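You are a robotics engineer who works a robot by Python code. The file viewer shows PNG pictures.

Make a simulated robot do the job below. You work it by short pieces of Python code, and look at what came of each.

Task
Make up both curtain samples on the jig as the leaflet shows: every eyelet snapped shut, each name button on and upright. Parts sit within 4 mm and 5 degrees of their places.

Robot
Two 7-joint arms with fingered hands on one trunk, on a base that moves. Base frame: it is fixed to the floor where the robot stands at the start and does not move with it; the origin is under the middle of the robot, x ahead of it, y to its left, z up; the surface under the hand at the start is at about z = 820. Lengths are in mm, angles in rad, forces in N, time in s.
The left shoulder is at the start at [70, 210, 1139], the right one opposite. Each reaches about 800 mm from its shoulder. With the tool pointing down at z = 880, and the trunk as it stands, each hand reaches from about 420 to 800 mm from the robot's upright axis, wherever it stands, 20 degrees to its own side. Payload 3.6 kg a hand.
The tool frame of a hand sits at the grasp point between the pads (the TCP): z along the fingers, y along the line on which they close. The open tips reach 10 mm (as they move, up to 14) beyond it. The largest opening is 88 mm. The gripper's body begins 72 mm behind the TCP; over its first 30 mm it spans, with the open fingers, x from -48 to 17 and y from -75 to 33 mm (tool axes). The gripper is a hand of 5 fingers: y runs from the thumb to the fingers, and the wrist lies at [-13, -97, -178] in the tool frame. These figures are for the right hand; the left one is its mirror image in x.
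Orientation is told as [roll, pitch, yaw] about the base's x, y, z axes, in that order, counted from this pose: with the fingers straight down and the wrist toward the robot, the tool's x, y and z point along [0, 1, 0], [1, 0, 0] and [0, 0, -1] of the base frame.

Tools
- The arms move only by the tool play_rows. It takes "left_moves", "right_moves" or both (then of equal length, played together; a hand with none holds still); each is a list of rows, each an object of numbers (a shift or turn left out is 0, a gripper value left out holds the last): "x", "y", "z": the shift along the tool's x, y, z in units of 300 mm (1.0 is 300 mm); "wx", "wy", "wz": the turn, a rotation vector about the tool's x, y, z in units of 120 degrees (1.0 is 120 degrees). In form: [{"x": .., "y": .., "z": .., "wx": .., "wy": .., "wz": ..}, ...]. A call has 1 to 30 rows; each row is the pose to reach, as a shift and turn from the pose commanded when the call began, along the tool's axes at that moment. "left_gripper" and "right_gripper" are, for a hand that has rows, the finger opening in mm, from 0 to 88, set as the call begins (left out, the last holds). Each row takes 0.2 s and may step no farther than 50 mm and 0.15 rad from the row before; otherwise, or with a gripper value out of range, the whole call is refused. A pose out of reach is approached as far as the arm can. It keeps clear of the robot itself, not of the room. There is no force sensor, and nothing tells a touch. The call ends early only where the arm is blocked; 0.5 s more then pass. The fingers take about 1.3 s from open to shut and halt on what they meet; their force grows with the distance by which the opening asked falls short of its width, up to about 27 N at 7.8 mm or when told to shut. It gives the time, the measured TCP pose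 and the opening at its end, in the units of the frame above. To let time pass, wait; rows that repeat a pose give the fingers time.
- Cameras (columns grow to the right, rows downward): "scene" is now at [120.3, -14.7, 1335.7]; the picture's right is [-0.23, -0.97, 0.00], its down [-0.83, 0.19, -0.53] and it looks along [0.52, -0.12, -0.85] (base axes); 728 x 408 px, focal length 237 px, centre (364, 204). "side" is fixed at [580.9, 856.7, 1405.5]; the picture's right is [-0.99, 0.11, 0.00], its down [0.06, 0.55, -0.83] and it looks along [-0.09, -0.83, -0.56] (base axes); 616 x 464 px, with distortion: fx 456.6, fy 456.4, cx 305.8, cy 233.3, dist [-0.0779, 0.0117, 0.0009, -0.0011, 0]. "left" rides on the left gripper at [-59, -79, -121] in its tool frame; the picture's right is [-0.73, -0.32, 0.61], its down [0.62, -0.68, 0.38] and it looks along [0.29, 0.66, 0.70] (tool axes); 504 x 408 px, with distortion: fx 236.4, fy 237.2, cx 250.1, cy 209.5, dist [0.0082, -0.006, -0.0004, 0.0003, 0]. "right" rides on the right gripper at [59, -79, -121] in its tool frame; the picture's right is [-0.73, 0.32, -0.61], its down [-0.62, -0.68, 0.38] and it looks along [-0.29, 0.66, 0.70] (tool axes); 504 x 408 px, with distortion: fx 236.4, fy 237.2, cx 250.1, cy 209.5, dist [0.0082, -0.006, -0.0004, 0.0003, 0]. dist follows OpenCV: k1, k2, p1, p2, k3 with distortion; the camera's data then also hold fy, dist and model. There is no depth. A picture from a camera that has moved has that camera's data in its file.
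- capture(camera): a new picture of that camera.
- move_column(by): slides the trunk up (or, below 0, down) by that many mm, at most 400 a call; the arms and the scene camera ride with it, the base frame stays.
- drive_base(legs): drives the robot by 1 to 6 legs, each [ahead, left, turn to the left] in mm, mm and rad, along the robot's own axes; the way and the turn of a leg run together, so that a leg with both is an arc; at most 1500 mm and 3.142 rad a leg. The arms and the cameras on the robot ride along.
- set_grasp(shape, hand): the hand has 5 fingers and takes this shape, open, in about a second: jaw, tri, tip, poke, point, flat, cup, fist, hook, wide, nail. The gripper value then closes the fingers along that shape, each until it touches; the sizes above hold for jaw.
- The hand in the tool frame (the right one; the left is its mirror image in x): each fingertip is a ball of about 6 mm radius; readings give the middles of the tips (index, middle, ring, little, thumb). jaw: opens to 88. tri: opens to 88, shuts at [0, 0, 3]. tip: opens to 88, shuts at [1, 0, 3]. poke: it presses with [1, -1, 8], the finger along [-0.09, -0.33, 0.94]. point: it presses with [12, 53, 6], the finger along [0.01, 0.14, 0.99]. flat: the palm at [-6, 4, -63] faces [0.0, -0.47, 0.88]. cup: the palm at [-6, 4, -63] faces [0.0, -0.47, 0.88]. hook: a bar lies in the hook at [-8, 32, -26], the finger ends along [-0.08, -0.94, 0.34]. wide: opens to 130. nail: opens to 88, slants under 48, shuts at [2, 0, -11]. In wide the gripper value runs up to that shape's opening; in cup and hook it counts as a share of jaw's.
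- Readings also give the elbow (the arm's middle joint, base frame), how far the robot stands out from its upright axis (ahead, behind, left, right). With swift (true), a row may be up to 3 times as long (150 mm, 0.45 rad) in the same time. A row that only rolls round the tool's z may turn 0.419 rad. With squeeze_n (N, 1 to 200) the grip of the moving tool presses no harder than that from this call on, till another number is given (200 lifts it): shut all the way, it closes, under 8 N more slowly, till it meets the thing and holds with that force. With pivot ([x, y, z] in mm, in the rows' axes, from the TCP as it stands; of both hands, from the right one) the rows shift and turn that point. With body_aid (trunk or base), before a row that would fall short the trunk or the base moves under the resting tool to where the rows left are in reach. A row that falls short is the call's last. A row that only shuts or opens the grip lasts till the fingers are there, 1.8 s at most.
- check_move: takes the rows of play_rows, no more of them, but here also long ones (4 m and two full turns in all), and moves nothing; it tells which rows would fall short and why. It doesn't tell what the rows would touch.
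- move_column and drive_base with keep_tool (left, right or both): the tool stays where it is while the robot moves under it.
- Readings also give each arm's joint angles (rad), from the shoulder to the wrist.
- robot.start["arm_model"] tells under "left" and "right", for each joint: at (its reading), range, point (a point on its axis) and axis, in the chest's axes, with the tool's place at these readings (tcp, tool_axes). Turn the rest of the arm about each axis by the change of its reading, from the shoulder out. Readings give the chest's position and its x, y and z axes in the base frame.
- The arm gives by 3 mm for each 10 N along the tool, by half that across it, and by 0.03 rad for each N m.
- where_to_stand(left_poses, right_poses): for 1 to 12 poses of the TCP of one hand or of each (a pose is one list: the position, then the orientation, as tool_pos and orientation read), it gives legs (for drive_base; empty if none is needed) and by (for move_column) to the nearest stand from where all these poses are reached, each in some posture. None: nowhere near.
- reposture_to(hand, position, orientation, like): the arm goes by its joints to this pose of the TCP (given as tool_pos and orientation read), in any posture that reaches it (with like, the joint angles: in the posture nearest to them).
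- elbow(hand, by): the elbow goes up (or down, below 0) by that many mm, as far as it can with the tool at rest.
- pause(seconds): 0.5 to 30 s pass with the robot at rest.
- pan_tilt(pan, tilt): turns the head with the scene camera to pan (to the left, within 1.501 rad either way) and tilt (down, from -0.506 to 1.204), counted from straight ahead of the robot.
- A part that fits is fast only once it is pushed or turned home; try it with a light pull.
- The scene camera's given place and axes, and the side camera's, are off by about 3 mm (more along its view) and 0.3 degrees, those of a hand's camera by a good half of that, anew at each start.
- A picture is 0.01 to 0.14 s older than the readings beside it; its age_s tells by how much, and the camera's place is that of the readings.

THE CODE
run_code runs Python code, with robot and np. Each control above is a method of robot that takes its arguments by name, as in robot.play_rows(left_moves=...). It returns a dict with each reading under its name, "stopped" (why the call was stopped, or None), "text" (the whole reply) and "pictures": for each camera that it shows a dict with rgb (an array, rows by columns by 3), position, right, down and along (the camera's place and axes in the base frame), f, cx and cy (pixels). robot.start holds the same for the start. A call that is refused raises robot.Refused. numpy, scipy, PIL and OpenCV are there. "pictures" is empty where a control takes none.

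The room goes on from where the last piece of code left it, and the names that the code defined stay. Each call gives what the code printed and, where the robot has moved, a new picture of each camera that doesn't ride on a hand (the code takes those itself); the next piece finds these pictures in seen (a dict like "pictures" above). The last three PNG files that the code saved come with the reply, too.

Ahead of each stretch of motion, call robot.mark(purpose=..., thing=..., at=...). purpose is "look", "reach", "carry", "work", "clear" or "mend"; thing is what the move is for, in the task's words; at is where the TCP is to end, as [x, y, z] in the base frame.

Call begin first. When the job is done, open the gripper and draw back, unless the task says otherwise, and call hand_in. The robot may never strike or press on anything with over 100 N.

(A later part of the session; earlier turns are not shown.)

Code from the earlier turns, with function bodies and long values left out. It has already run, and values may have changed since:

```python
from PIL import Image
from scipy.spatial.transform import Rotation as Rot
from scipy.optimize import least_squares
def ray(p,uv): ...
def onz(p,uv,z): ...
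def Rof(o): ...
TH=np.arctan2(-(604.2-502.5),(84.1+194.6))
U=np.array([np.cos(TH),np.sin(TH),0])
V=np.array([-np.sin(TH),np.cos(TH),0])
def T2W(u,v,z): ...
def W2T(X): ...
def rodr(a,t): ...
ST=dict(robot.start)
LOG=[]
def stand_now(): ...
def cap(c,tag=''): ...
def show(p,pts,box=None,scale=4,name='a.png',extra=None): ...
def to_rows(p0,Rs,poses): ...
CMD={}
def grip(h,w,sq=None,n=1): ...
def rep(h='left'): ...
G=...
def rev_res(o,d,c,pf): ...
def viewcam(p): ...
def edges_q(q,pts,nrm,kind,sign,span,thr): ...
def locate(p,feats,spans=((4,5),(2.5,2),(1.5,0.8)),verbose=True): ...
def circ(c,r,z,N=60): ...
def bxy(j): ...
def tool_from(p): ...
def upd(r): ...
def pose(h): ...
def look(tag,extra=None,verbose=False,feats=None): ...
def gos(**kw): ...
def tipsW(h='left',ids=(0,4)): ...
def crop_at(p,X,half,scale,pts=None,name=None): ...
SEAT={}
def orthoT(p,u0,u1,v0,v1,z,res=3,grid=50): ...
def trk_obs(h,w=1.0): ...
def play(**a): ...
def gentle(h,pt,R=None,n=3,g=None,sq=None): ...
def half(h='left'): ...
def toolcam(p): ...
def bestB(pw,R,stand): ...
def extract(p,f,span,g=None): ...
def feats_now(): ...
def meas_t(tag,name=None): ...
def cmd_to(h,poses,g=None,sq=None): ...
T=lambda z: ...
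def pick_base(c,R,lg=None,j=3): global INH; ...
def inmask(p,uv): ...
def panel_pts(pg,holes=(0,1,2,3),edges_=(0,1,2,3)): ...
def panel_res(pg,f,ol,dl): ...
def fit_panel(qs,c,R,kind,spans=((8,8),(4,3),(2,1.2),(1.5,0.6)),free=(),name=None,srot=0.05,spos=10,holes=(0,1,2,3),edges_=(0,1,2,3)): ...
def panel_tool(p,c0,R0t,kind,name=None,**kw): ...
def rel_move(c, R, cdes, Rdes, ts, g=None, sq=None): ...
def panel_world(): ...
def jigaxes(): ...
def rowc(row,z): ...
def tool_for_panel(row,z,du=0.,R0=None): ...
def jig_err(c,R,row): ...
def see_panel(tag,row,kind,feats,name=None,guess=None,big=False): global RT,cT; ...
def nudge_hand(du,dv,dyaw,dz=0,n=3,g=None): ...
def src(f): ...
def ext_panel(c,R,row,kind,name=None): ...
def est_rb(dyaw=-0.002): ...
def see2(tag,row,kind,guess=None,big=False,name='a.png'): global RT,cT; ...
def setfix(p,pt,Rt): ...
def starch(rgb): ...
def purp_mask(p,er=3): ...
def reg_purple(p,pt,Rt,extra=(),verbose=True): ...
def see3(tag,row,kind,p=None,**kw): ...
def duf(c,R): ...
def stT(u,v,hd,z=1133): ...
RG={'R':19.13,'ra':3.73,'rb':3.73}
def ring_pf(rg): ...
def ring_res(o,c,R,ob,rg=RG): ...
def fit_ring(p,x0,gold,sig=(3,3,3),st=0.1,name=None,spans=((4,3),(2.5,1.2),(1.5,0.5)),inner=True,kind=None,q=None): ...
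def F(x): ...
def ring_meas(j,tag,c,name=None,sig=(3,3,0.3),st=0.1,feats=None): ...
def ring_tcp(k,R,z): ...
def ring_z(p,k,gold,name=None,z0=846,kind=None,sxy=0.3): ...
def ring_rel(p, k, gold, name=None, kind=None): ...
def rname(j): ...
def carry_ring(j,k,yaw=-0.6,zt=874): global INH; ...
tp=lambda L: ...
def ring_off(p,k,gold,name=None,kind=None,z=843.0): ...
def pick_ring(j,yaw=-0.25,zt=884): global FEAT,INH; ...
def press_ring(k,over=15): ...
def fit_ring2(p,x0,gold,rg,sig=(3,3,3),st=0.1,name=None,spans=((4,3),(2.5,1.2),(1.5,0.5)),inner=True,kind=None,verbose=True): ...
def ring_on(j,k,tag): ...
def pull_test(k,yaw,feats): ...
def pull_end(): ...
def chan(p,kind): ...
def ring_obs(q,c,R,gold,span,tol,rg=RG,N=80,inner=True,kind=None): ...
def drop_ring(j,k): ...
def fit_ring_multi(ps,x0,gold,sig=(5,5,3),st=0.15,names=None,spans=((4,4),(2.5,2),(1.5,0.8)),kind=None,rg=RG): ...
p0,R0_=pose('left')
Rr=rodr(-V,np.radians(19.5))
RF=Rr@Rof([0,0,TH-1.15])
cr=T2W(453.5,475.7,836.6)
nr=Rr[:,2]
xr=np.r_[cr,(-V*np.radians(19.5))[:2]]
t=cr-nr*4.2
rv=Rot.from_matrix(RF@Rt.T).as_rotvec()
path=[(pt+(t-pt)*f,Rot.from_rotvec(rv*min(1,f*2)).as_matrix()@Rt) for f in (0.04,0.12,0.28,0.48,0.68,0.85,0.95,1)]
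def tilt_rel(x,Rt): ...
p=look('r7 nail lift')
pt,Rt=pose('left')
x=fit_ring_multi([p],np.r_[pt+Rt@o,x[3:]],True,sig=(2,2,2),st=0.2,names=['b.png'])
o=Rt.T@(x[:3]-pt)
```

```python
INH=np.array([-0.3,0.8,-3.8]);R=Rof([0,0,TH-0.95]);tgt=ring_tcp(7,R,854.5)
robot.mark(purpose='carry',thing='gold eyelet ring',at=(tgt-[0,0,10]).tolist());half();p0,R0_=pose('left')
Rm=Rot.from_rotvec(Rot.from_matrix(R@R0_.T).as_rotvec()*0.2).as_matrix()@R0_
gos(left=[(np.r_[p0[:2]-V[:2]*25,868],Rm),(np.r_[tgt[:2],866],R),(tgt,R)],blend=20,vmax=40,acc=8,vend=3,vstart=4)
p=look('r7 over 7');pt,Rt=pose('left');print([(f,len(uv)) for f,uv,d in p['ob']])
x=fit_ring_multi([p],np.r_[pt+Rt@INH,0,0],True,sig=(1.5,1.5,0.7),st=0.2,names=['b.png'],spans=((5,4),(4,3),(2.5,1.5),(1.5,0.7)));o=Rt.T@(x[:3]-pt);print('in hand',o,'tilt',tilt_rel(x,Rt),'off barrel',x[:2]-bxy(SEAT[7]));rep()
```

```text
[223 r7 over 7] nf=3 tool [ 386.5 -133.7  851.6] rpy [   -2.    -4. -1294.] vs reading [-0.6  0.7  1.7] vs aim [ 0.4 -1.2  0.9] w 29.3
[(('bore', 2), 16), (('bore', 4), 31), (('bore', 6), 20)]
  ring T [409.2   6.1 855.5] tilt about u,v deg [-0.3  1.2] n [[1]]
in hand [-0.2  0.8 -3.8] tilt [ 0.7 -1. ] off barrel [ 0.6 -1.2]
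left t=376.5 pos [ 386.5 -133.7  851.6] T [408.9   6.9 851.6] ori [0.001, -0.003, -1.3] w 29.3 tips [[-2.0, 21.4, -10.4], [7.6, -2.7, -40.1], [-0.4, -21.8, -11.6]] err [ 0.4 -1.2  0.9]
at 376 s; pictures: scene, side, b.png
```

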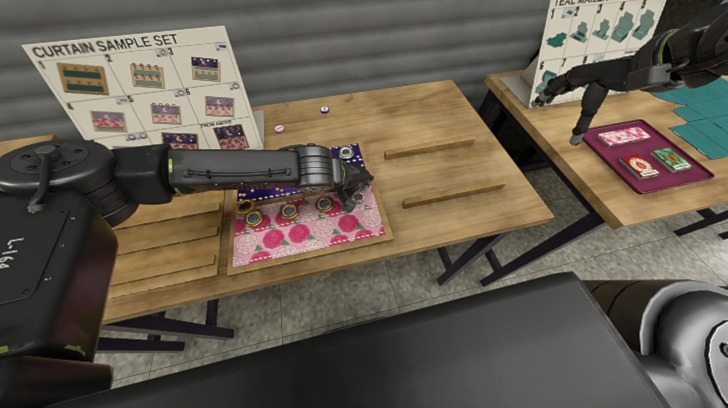

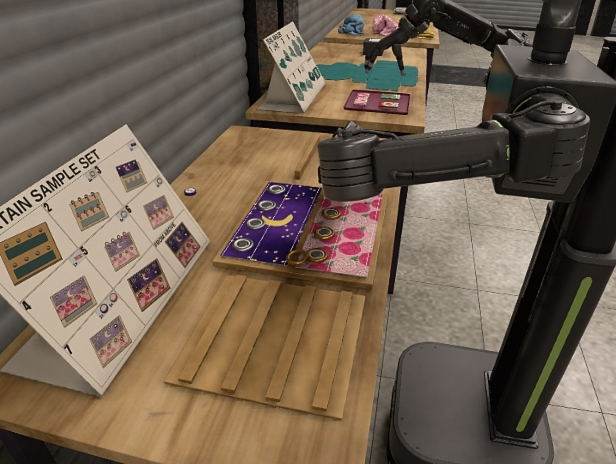

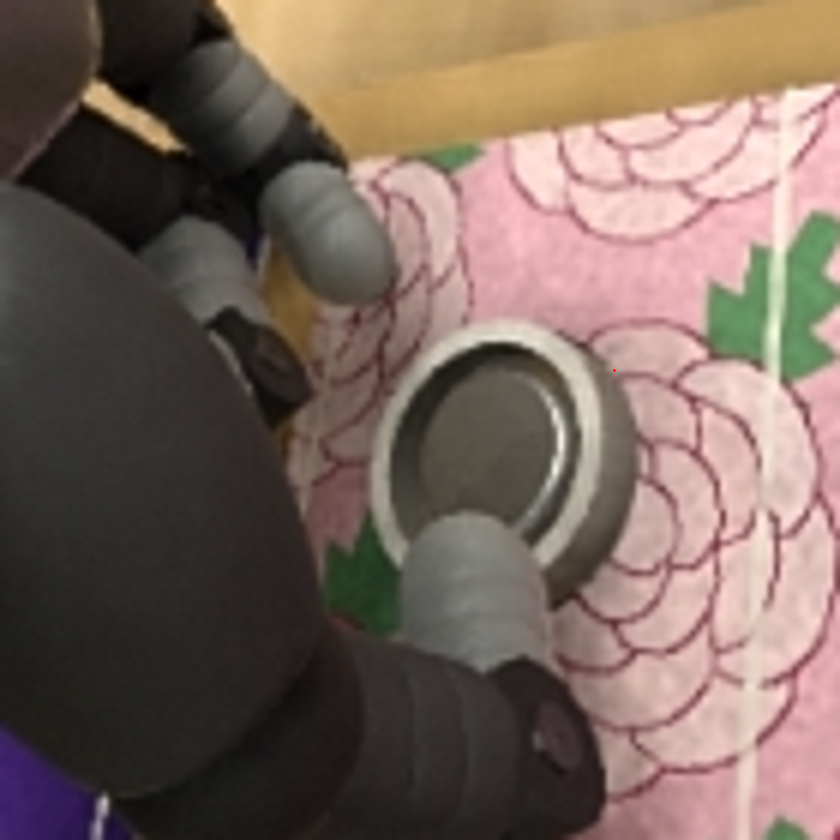

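```python
sd=cap('side','r7 fallen2');sd['fix']=LOG[1]['fix'];sc=cap('scene','r7 fallen2');locate(sc,[('bore',j) for j in range(8)])
X=onz(viewcam(sd),np.array([[297.,257.]]),843)[0];print(X,W2T(X))
Image.fromarray(np.hstack([orthoT(sd,370,520,200,340,843,5),orthoT(sc,370,520,200,340,843,5)])).save('c.png')
Image.fromarray(np.hstack([crop_at(sd,X,30,12,None,None),crop_at(sc,X,30,12,None,None)])).save('a.png')
```

```text
scene r7 fallen2 feats 5 dx [-1.4  0.3  0.2 -1.9 -0.3 -1.9] rms px 0.27
[511.2 109.3 843. ] [442.8 277.9 843. ]
at 376 s; pictures: c.png, a.png
```

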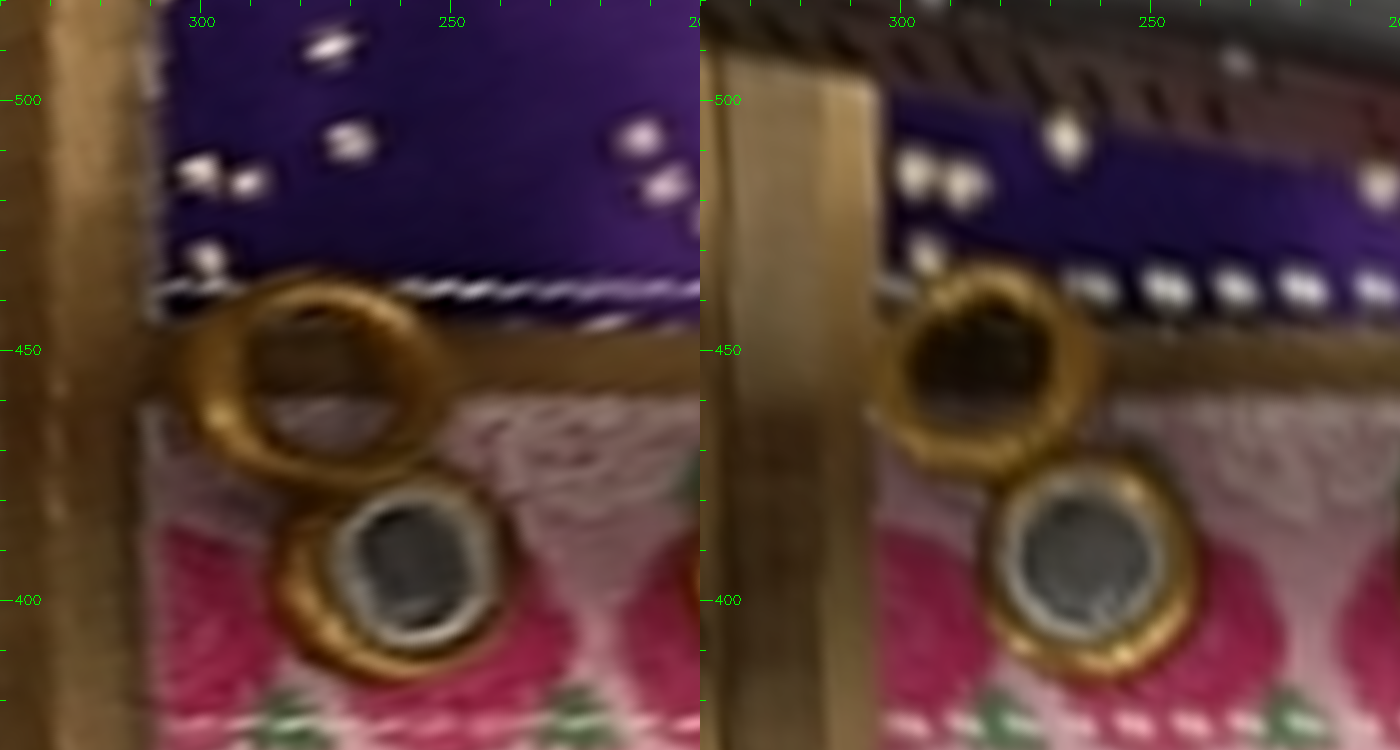

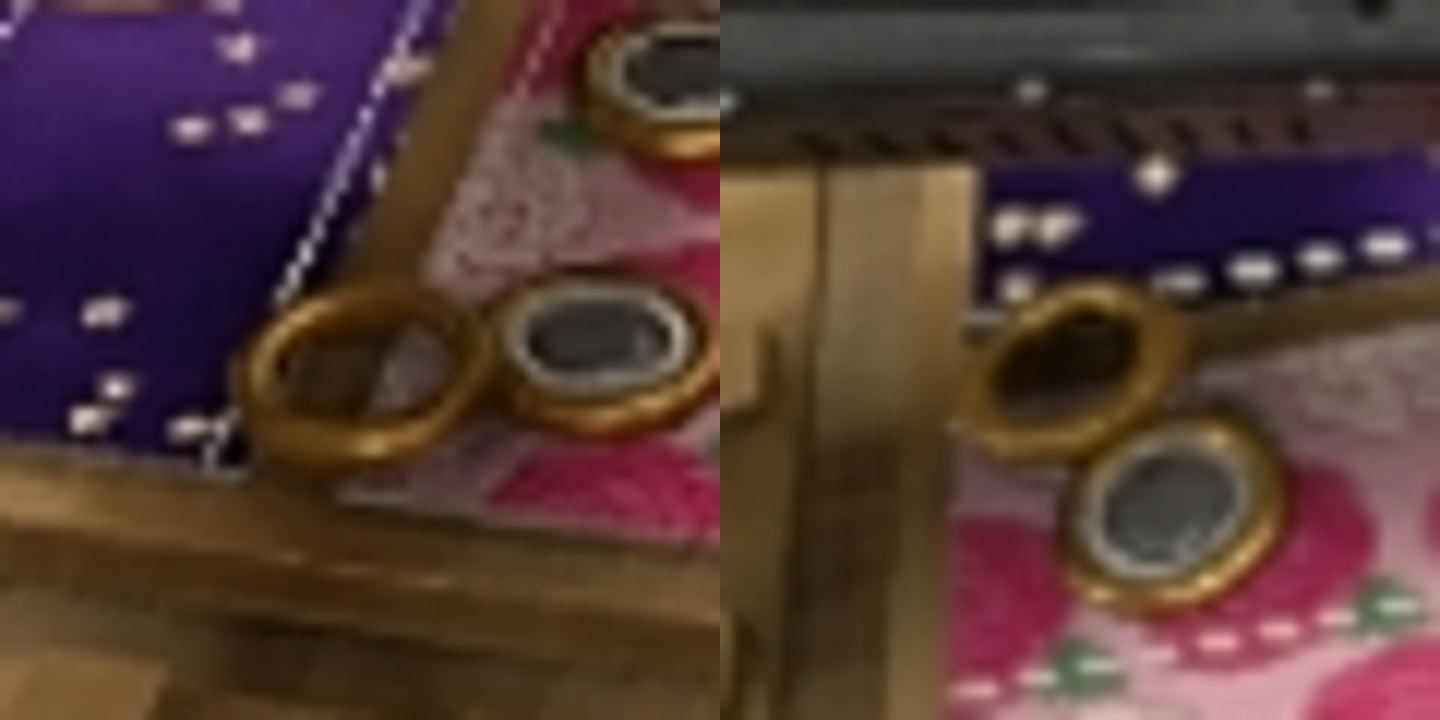

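```python
dlow=(0.9*U+0.44*V);dlow/=np.linalg.norm(dlow);axl=np.cross([0,0,1],dlow)
x0=np.r_[T2W(444,281,846),(axl*np.radians(7.5))[:2]]
xr=fit_ring_multi([sd,sc],x0,True,sig=(3,3,1),st=0.05,kind='br')
Rr=rodr(axl,np.radians(7.5));cr=x0[:3];nr=Rr[:,2];print(W2T(nr))
for yw in (-1.3,-1.45,-1.57): print(yw,bestB(cr+[0,0,4],Rr@Rof([0,0,TH+yw]),stand_now()))
RF=Rr@Rof([0,0,TH-1.45]);half();p0,R0_=pose('left')
robot.mark(purpose='mend',thing='gold ring that slipped onto the jig',at=(cr+nr*3.8).tolist())
gos(left=[(np.r_[p0[:2],878],R0_),(np.r_[(cr+nr*35)[:2],880],RF),(cr+nr*26,RF)],blend=20,vmax=45,acc=9,vend=3,vstart=5,lg=60)
upd(robot.set_grasp(shape='tri',hand='left'));trk_obs('left')
p=look('r7 fallen2 hover');print([(f,len(uv)) for f,uv,d in p['ob']])
xr=fit_ring_multi([p],x0,True,sig=(3,3,1.5),st=0.1,names=['a.png'],kind='br');show(p,None,None,2,'b.png');rep()
```

```text
ring T [444.  279.2 844.7] tilt about u,v deg [-7.7  3.7] n [[49, 28], [43, 30]]
[0.1 0.1 1. ]
-1.3 0.62
-1.45 0.52
-1.57 0.46
[226 r7 fallen2 hover] nf=5 tool [518.  111.  871.5] rpy [ -123.   -46. -1798.] vs reading [ 1.7 -1.2  1.8] vs aim [ 1.2 -1.2 -0.3] w 78.0
[(('bore', 1), 40), (('bore', 2), 38), (('bore', 3), 40), (('bore', 4), 35), (('bore', 7), 20)]
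  ring T [442.7 280.6 846.3] tilt about u,v deg [-5.2 10.4] n [[39, 71]]
left t=380.5 pos [518.  111.  871.5] T [448.6 281.8 871.5] ori [-0.124, -0.046, -1.795] w 78.0 tips [[-7.4, 49.2, 2.7], [8.3, 46.5, 3.1], [-1.1, -49.9, 1.1]] err [ 1.2 -1.2 -0.3]
at 381 s; pictures: scene, side, a.png, b.png
```

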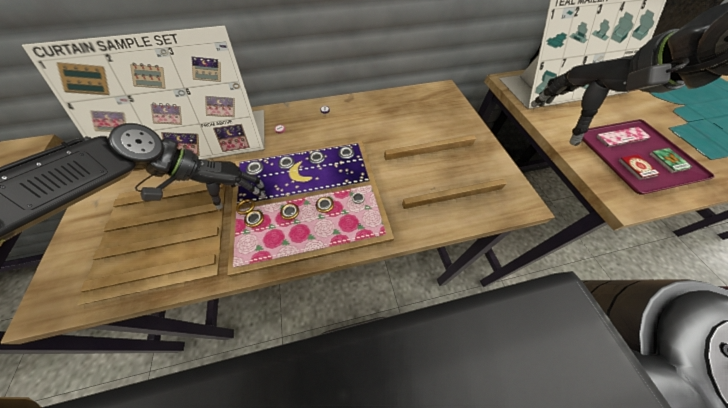

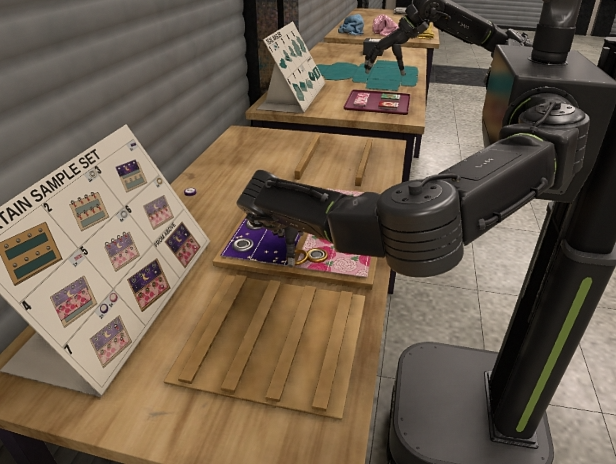

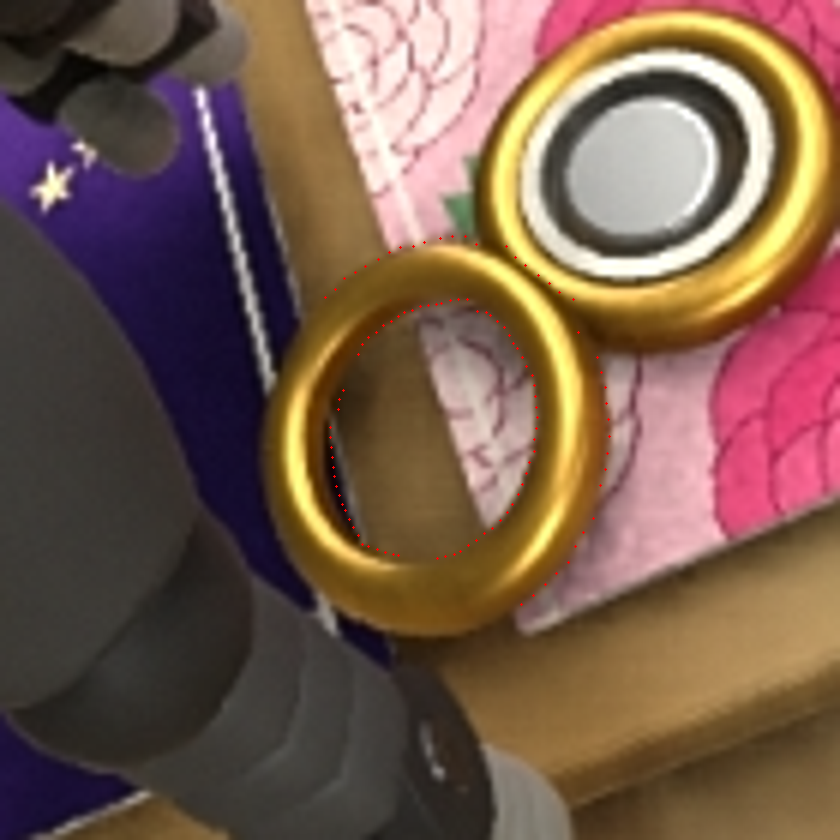

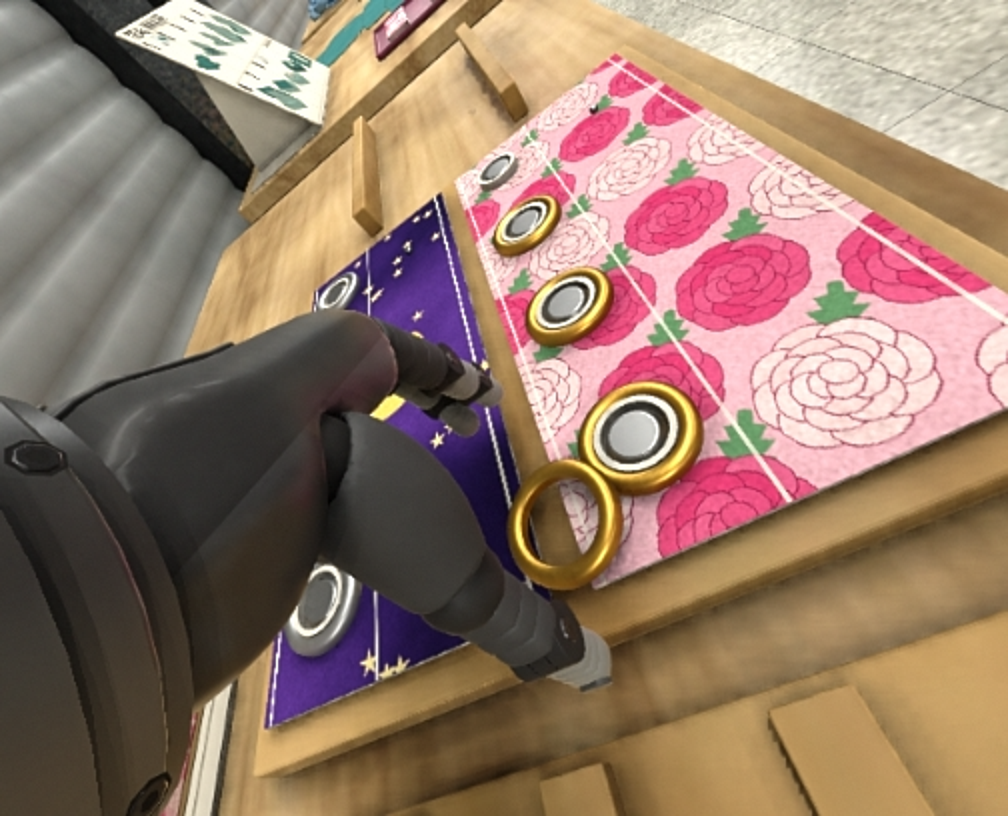

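```python
rvT=U*np.radians(-3.0)+V*np.radians(7.5);Rr=Rot.from_rotvec(rvT).as_matrix();nr=Rr[:,2];RF=Rr@Rof([0,0,TH-1.55]);cr=T2W(442.9,280.6,846.1)
xr=np.r_[cr,(U*np.radians(-4)+V*np.radians(7.8))[:2]]
pt,Rt=pose('left');t=cr+nr*3.6;rv=Rot.from_matrix(RF@Rt.T).as_rotvec()
path=[(pt+(t-pt)*[min(1,f*2.5),min(1,f*2.5),f],Rot.from_rotvec(rv*min(1,f*2.5)).as_matrix()@Rt) for f in (0.1,0.25,0.45,0.65,0.82,0.94,1)]
play(left_moves=to_rows(pt,Rt,path),left_gripper=55.0,squeeze_n=3);CMD['left']=(t,RF)
p=look('r7 f2 down');pt,Rt=pose('left')
x=fit_ring_multi([p],xr,True,sig=(2,2,0.3),st=0.02,names=['a.png'],kind='br');o=Rt.T@(x[:3]-pt);print('in hand',o,'tilt',tilt_rel(x,Rt),'by map',Rt.T@(cr-pt));rep()
print([np.round(W2T(a),1) for a in tipsW(ids=(0,1,4))])
```

```text
[227 r7 f2 down] nf=5 tool [513.  110.9 849.3] rpy [ -128.   -45. -1902.] vs reading [ 1.5 -0.6  1. ] vs aim [ 0.3 -0.9 -0.4] w 55.1
  ring T [442.8 280.8 846. ] tilt about u,v deg [-2.9  9.5] n [[21, 63]]
in hand [-0.7 -0.9  3.3] tilt [-0.2 -2.2] by map [-0.6 -0.7  3.3]
left t=382.5 pos [513.  110.9 849.3] T [443.9 280.1 849.3] ori [-0.129, -0.045, -1.897] w 55.1 tips [[-7.4, 33.4, 4.0], [7.1, 34.6, 3.2], [0.3, -34.4, 1.8]] err [ 0.3 -0.9 -0.4]
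[array([436.7, 246.4, 847.8]), array([451.2, 245.5, 846.8]), array([443.4, 314.4, 845.9])]
at 383 s; pictures: scene, side, a.png
```

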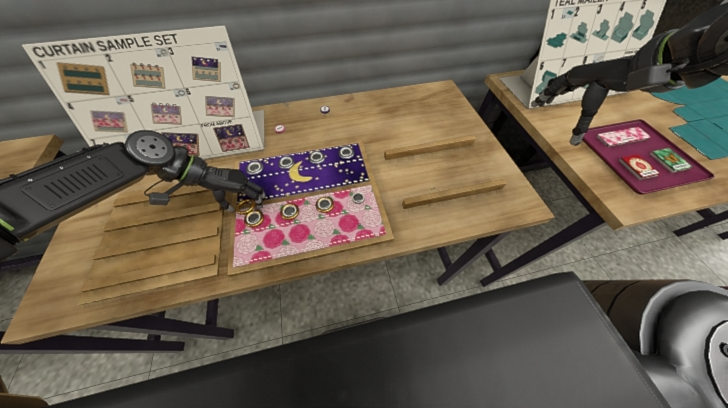

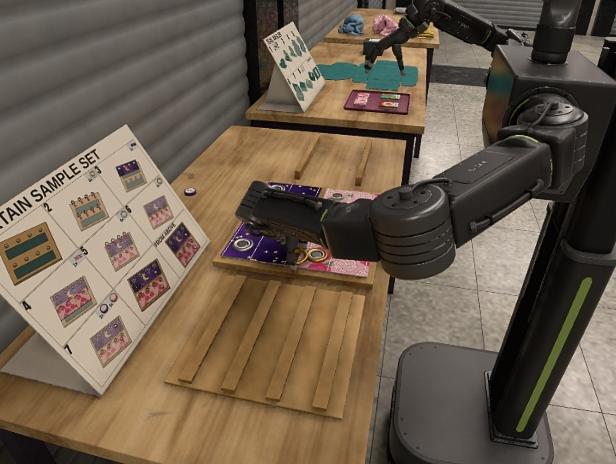

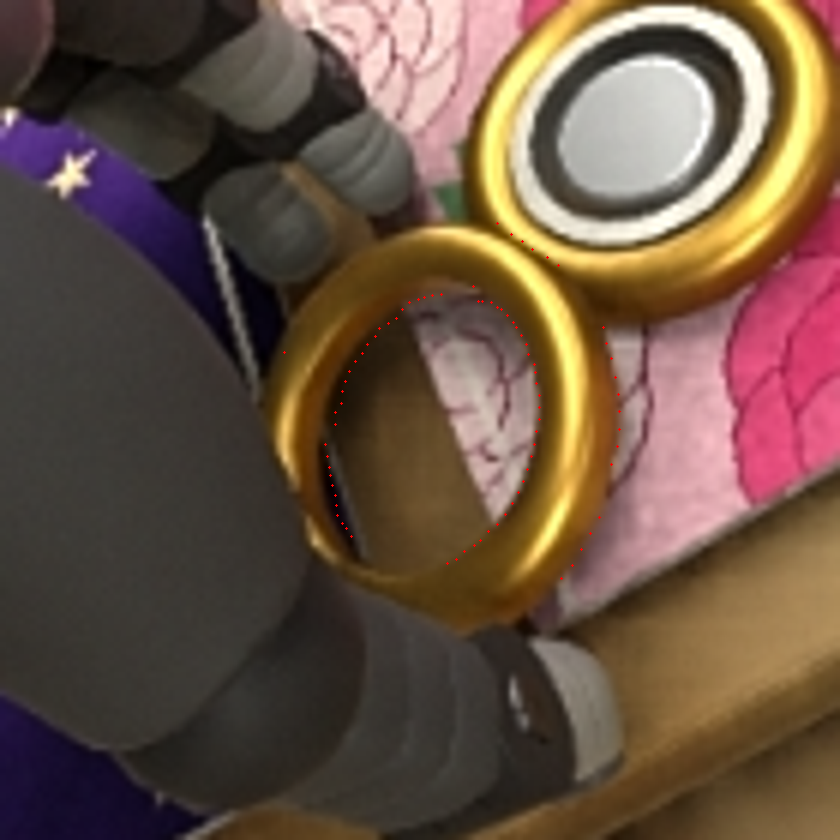

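```python
grip('left',38.5,sq=3);p=look('r7 f2 shut');pt,Rt=pose('left')
x=fit_ring_multi([p],x,True,sig=(2,2,0.5),st=0.05,names=['a.png'],kind='br');o=Rt.T@(x[:3]-pt);print('in hand',o,'tilt',tilt_rel(x,Rt));rep()
assert 38.5<ST['left_grip_width']<43 and abs(o[2]-3.3)<1.5
robot.mark(purpose='carry',thing='gold eyelet ring',at=np.r_[bxy(SEAT[7]),852].tolist())
Rl=Rof([0,0,TH-1.5]);rv=Rot.from_matrix(Rl@Rt.T).as_rotvec()
play(left_moves=to_rows(pt,Rt,[(pt+[0,0,dz],Rot.from_rotvec(rv*f).as_matrix()@Rt) for dz,f in ((2.5,0),(7,0.25),(12,0.65),(15,1))]))
p=look('r7 f2 lift');pt,Rt=pose('left')
x=fit_ring_multi([p],np.r_[pt+Rt@o,0,0],True,sig=(2,2,0.7),st=0.1,names=['b.png'],kind='br');o=Rt.T@(x[:3]-pt);print('in hand',o,'tilt',tilt_rel(x,Rt));rep()
```

```text
[228 r7 f2 shut] nf=5 tool [513.  111.3 849.2] rpy [ -125.   -46. -1899.] vs reading [ 1.5 -0.2  0.7] vs aim [ 0.3 -0.5 -0.4] w 40.6
  ring T [442.9 280.  846. ] tilt about u,v deg [-2.6 10.3] n [[20, 64]]
in hand [-0.5  0.2  3.3] tilt [ 0.2 -3.2]
left t=383.8 pos [513.  111.3 849.2] T [443.8 280.4 849.2] ori [-0.129, -0.045, -1.897] w 40.6 tips [[-7.2, 26.9, 4.1], [7.4, 25.9, 3.0], [0.6, -28.2, 3.5]] err [ 0.3 -0.5 -0.4]
[229 r7 f2 lift] nf=6 tool [513.1 112.4 864.4] rpy [   -9.    -1. -1849.] vs reading [ 1.2 -0.1  2. ] vs aim [ 0.3  0.6 14.8] w 40.3
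  ring T [443.1 280.6 861.1] tilt about u,v deg [0.2 2.8] n [[21, 67]]
in hand [-0.4  0.9  3.3] tilt [ 0.5 -2.2]
left t=385.3 pos [513.1 112.4 864.4] T [443.4 281.5 864.4] ori [-0.011, 0.001, -1.848] w 40.3 tips [[-7.2, 26.9, 4.1], [6.8, 26.8, 2.6], [0.0, -27.5, 1.5]] err [ 0.3  0.6 14.8]
at 385 s; pictures: scene, side, a.png, b.png
```

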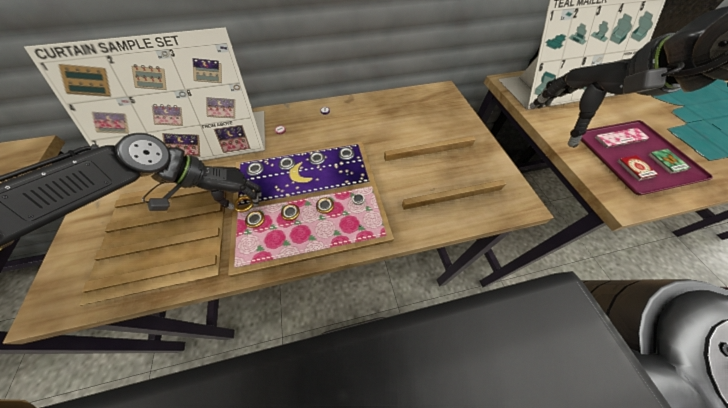

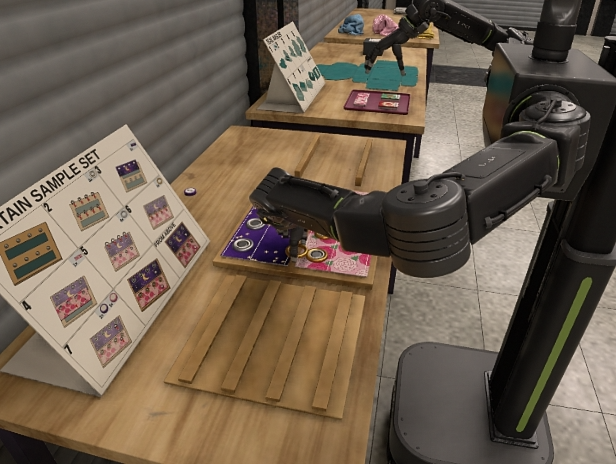

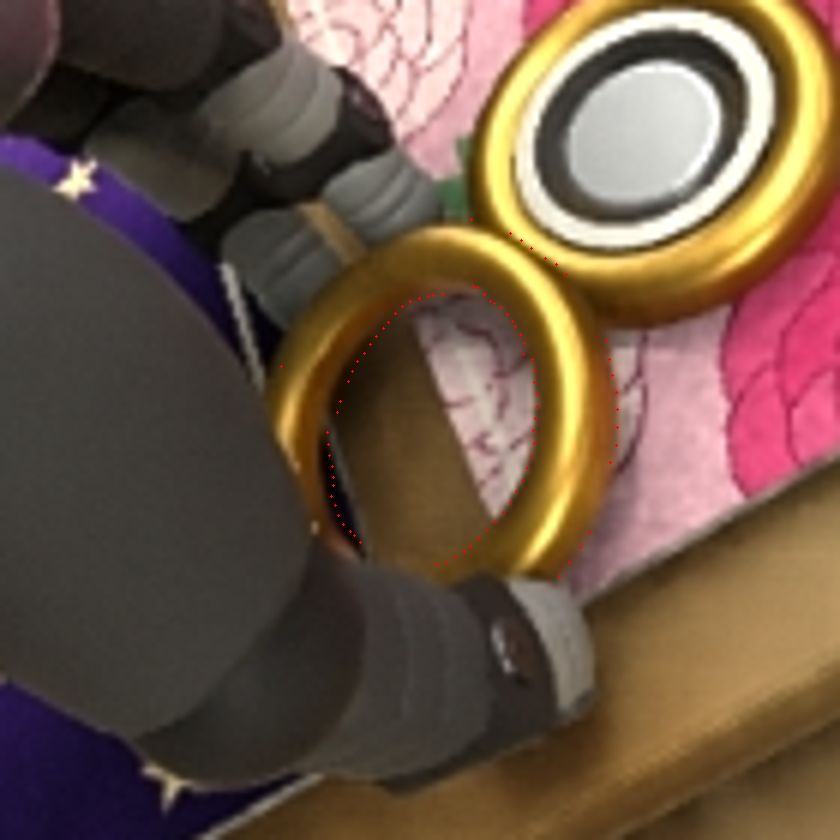

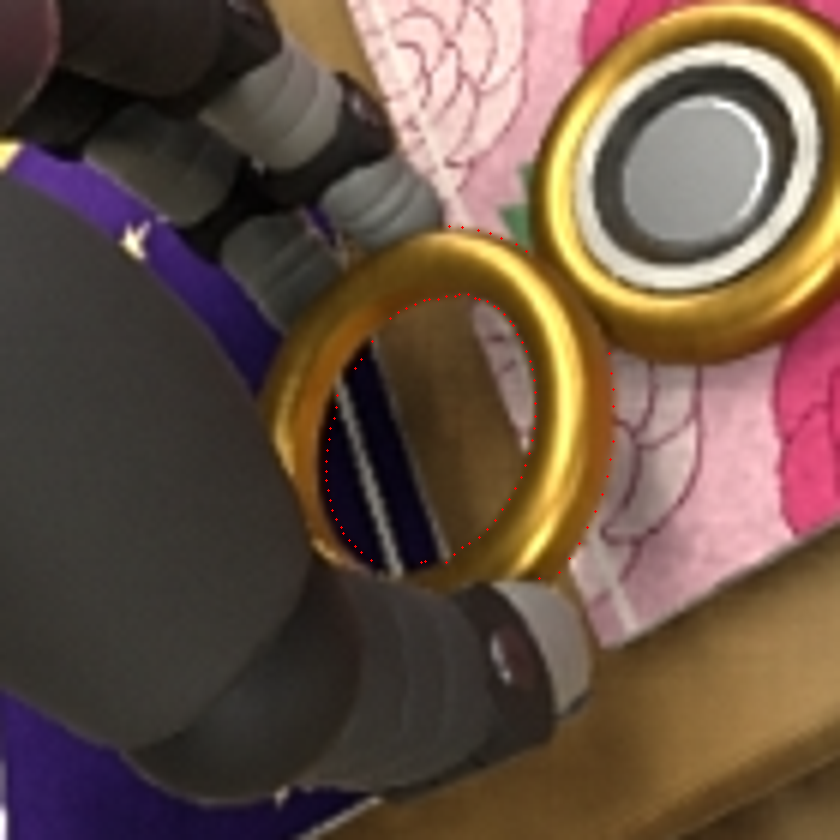

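```python
INH=np.array([-0.7,0.4,2.6]);R=Rof([0,0,TH-1.25]);tgt=ring_tcp(7,R,853.5);half();p0,R0_=pose('left')
gos(left=[(np.r_[tgt[:2],865],R),(tgt,R)],blend=12,vmax=36,acc=7,vend=3,vstart=4)
p=look('r7 over 7');pt,Rt=pose('left');print([(f,len(uv)) for f,uv,d in p['ob']]);rep()
x=fit_ring2(p,pt+Rt@INH,True,RG,sig=(1.5,1.5,0.1),st=0.05,name='b.png');o=Rt.T@(x[:3]-pt);print('in hand',o,'tilt',tilt_rel(x,Rt),'off barrel',x[:2]-bxy(SEAT[7]))
```

```text
[230 r7 over 7] nf=1 tool [ 387.9 -133.4  857.5] rpy [    2.    -0. -1605.] vs reading [1.4 1.4 3.2] vs aim [ 1.2 -0.4  1.4] w 40.7
[(('bore', 4), 21)]
left t=388.3 pos [ 387.9 -133.4  857.5] T [410.1   7.7 857.5] ori [0.001, 0.001, -1.605] w 40.7 tips [[-7.0, 26.2, 3.3], [6.8, 26.8, 2.6], [-0.3, -26.6, 2.6]] err [ 1.2 -0.4  1.4]
  ring at [ 388.  -133.9  854.9] tilt deg [-1.1  0.2] n [19, 47] rms 0.13
in hand [0.1 0.5 2.6] tilt [-1.1 -0.2] off barrel [ 2.1 -0.6]
at 388 s; pictures: scene, side, b.png
```

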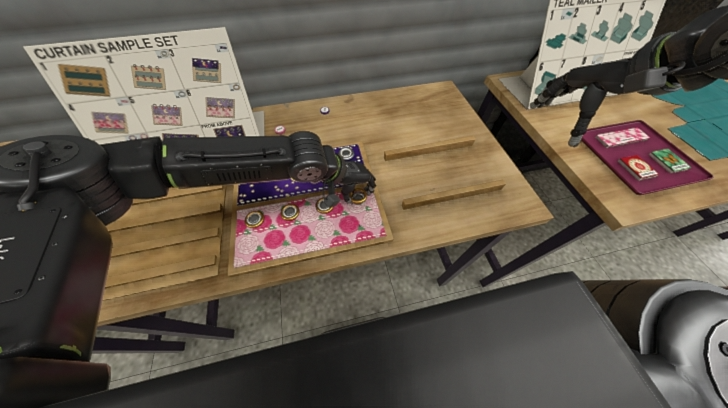

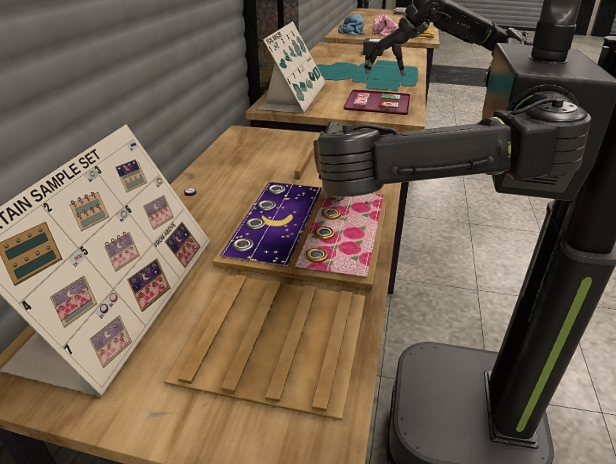

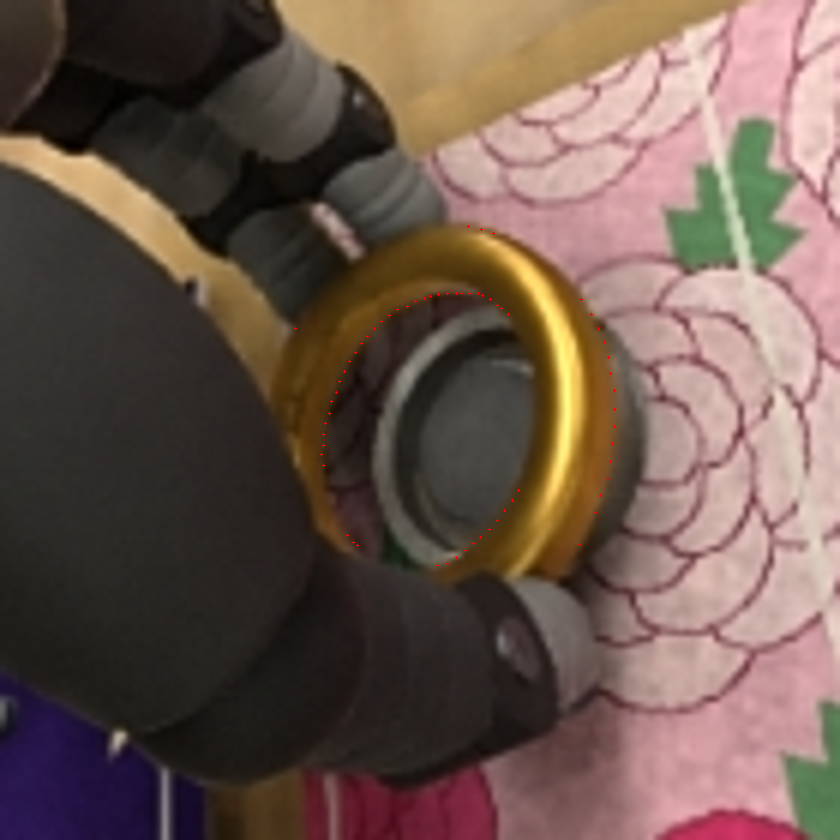

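```python
INH=np.array([0.0,0.45,2.6]);drop_ring(7,7)
```

```text
[231 r7 on 7] nf=0 tool [ 383.7 -132.5  851.6] rpy [    4.    -0. -1606.] vs reading [-1.2  2.1  1.6] vs aim [-2.3 -0.1  0.6] w 41.0
  z 848.2 off (fit) [-1.7  0.3] off (grip) [-2.3 -0.4] chest [-2.1, 88.6, 1147.7]
[232 r7 on again] nf=1 tool [ 387.6 -133.   851.7] rpy [    3.    -0. -1606.] vs reading [1.4 1.1 1.6] vs aim [ 0.7 -1.   0.1] w 41.2
  z 848.3 off (fit) [1.6 1.1] off (grip) [1.6 0.1] chest [-2.6, 88.6, 1147.6]
Traceback (most recent call last):
  File "code145", line 1, in <module>
    INH=np.array([0.0,0.45,2.6]);drop_ring(7,7)
                                 ~~~~~~~~~^^^^^
  File "code131", line 11, in drop_ring
    if abs(e[0])>0.9 or abs(e[1])>0.7 or x[2]>850.2: raise RuntimeError('not centred')
                                                     ^^^^^^^^^^^^^^^^^^^^^^^^^^^^^^^^^
RuntimeError: not centred
at 390 s; pictures: scene, side, b.png
```

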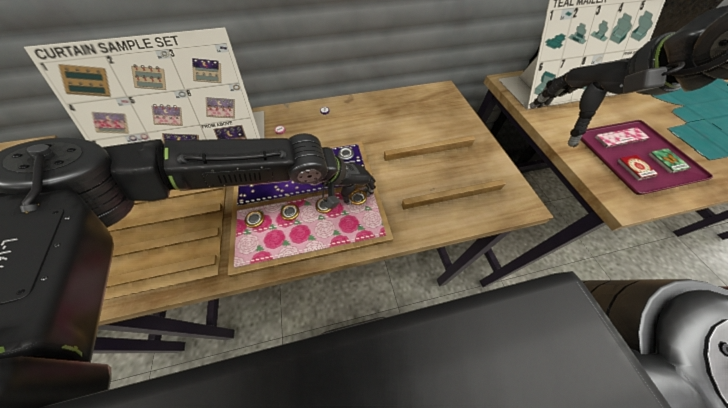

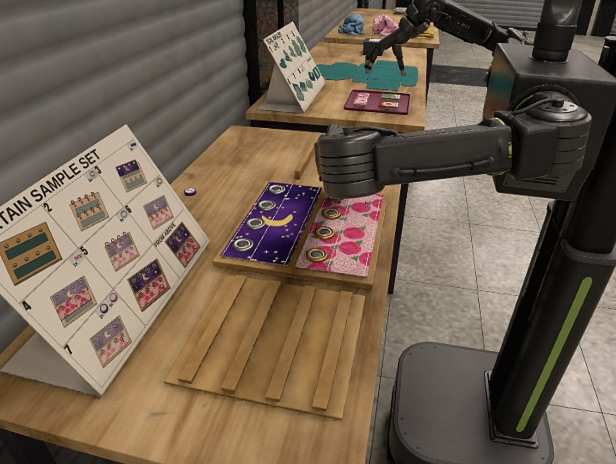

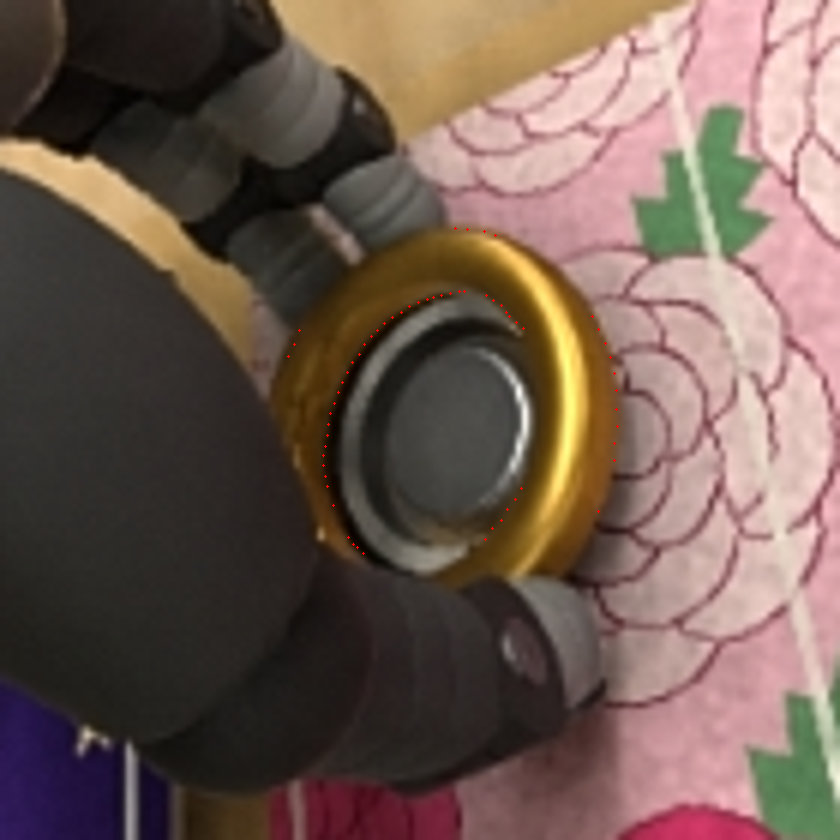

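```python
def bore_tool(p,z=5.3):
    q=toolcam(p);c=np.array([0,0,z]);o=q['position'];F_=np.diag([1,-1,-1.])
    q2=dict(q);q2['position']=F_@o;q2['right'],q2['down'],q2['along']=[F_@np.array(q[k]) for k in('right','down','along')];c=F_@c
    for span in (3.5,2,1.2):
        pts,n=circ(c[:2],G['bri'],c[2],90);k=n[:,:2]@(q2['position'][:2]/np.linalg.norm(q2['position'][:2]))<0.25
        uv=edges_q(q2,pts[k],n[k],'lum',1,span,4);uv=uv[~inmask(q2,uv)];d=ray(q2,uv)
        s=least_squares(lambda x:rev_res(q2['position']-np.r_[x,c[2]],d,np.zeros(2),np.array([[G['bri'],0.]]))/0.15,c[:2],loss='cauchy');c[:2]=s.x
    return (F_@c)[:2],len(uv)
def ring_tool(p,gold,z=3.4):
    l=dict(p);setfix(l,np.r_[bxy(SEAT[7]),852],Rof([0,0,0]));pt_,Rt_=tool_from(l);x=fit_ring2(l,pt_+Rt_@[0,0.6,z],gold,RG,sig=(2,2,0.05),st=0.01,verbose=False);return (Rt_.T@(x[:3]-pt_))[:2]
for i,gd in ((143,0),(160,0),(168,0),(178,0),(191,1),(199,1),(206,1),(231,1),(232,1)):
    b_,n_=bore_tool(LOG[i]);r_=ring_tool(LOG[i],gd);print(i,'bore',b_,n_,'ring',r_,'ring-bore',r_-b_,'tcp z',round(tool_from(LOG[i])[0][2],1))
Image.fromarray(np.hstack([show(LOG[i],None,(235,215,325,305),6,None) for i in (191,231,232)])).save('a.png')
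```

```text
143 bore [0.3 0.4] 52 ring [-0.2 -0.3] ring-bore [-0.5 -0.7] tcp z 851.2
160 bore [-2.4 -0.3] 52 ring [0.4 2.3] ring-bore [2.8 2.6] tcp z 852.3
168 bore [-1.7 -0.5] 52 ring [-0.3 -0.6] ring-bore [ 1.4 -0.1] tcp z 852.3
178 bore [-1.6 -0.4] 52 ring [-0.3  0.8] ring-bore [1.3 1.2] tcp z 852.8
191 bore [-0.8  0.6] 52 ring [-0.2  1.1] ring-bore [0.5 0.5] tcp z 851.5
199 bore [-1.9  0.4] 52 ring [-0.7  0.4] ring-bore [ 1.2 -0. ] tcp z 852.7
206 bore [-0.5  0.1] 52 ring [-0.2  0.7] ring-bore [0.2 0.6] tcp z 852.2
231 bore [-0.4  0. ] 52 ring [0.5 1.2] ring-bore [1.  1.1] tcp z 851.6
232 bore [-1.6  0.5] 52 ring [-0.1  1.5] ring-bore [1.5 1. ] tcp z 851.7
at 390 s; pictures: a.png
```

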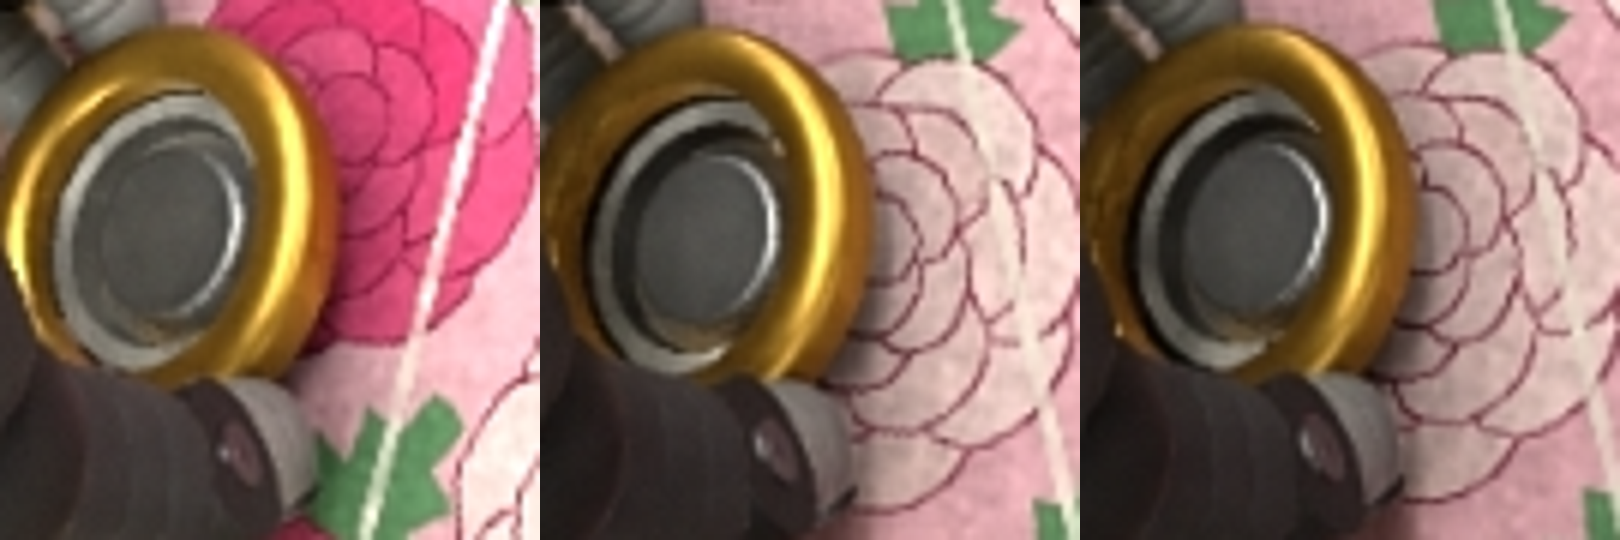

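```python
pt,Rt=pose('left');gentle('left',pt+Rt@np.array([-1.6,-0.9,0]),n=1)
p=cap('left','r7 on 3');b_,n_=bore_tool(p);r_=ring_tool(p,1);print(b_,r_,r_-b_,ST['left_grip_width'])
if np.linalg.norm(r_-b_-[0.6,0.4])<0.85:
    grip('left',49);p=look('r7 free');z=ring_rel(p,7,True,'c.png');o=ring_off(p,7,True);print([(f,len(uv)) for f,uv,d in p['ob']])
else: show(p,None,(215,195,345,325),6,'c.png')
```

```text
[-1.5  0.8] [0.  1.7] [1.5 0.8] 41.3
at 391 s; pictures: scene, side, c.png
```

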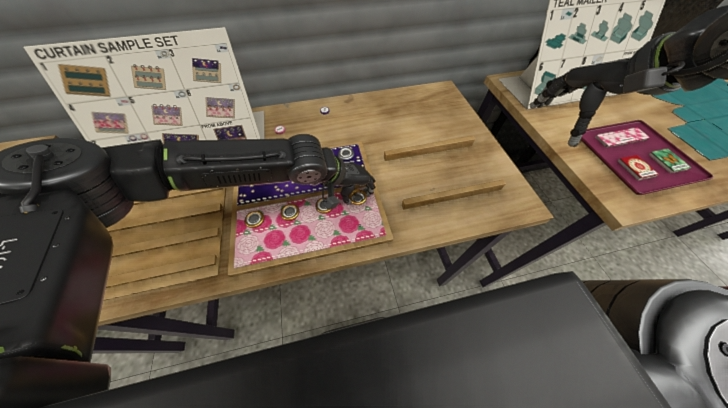

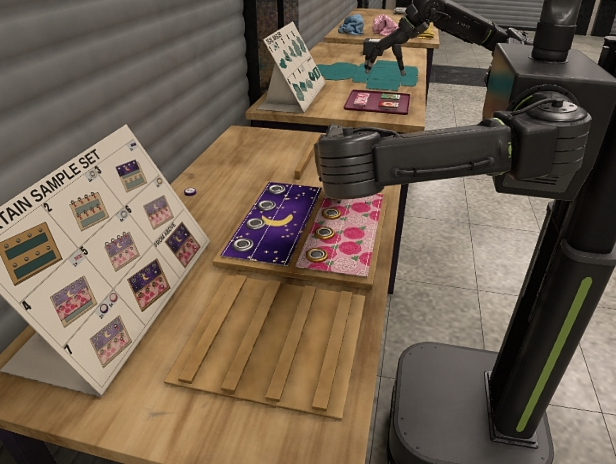

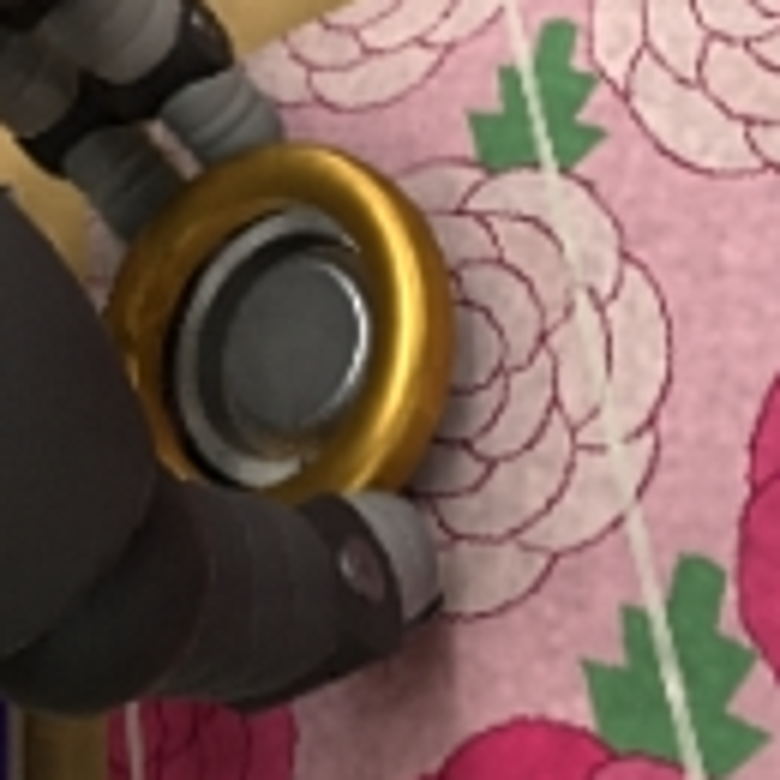

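```python
pt,Rt=pose('left');gentle('left',pt+Rt@np.array([-1.2,-0.5,0]),n=1)
p=cap('left','r7 on 4');b_,n_=bore_tool(p);r_=ring_tool(p,1);print(b_,r_,r_-b_,ST['left_grip_width'])
if np.linalg.norm(r_-b_-[0.6,0.4])<0.85:
    grip('left',49);p=look('r7 free');z=ring_rel(p,7,True,'c.png');o=ring_off(p,7,True);print([(f,len(uv)) for f,uv,d in p['ob']])
else: show(p,None,(215,195,345,325),6,'c.png')
```

```text
[-0.9  1.3] [0.5 2. ] [1.5 0.7] 41.3
at 391 s; pictures: scene, side, c.png
```

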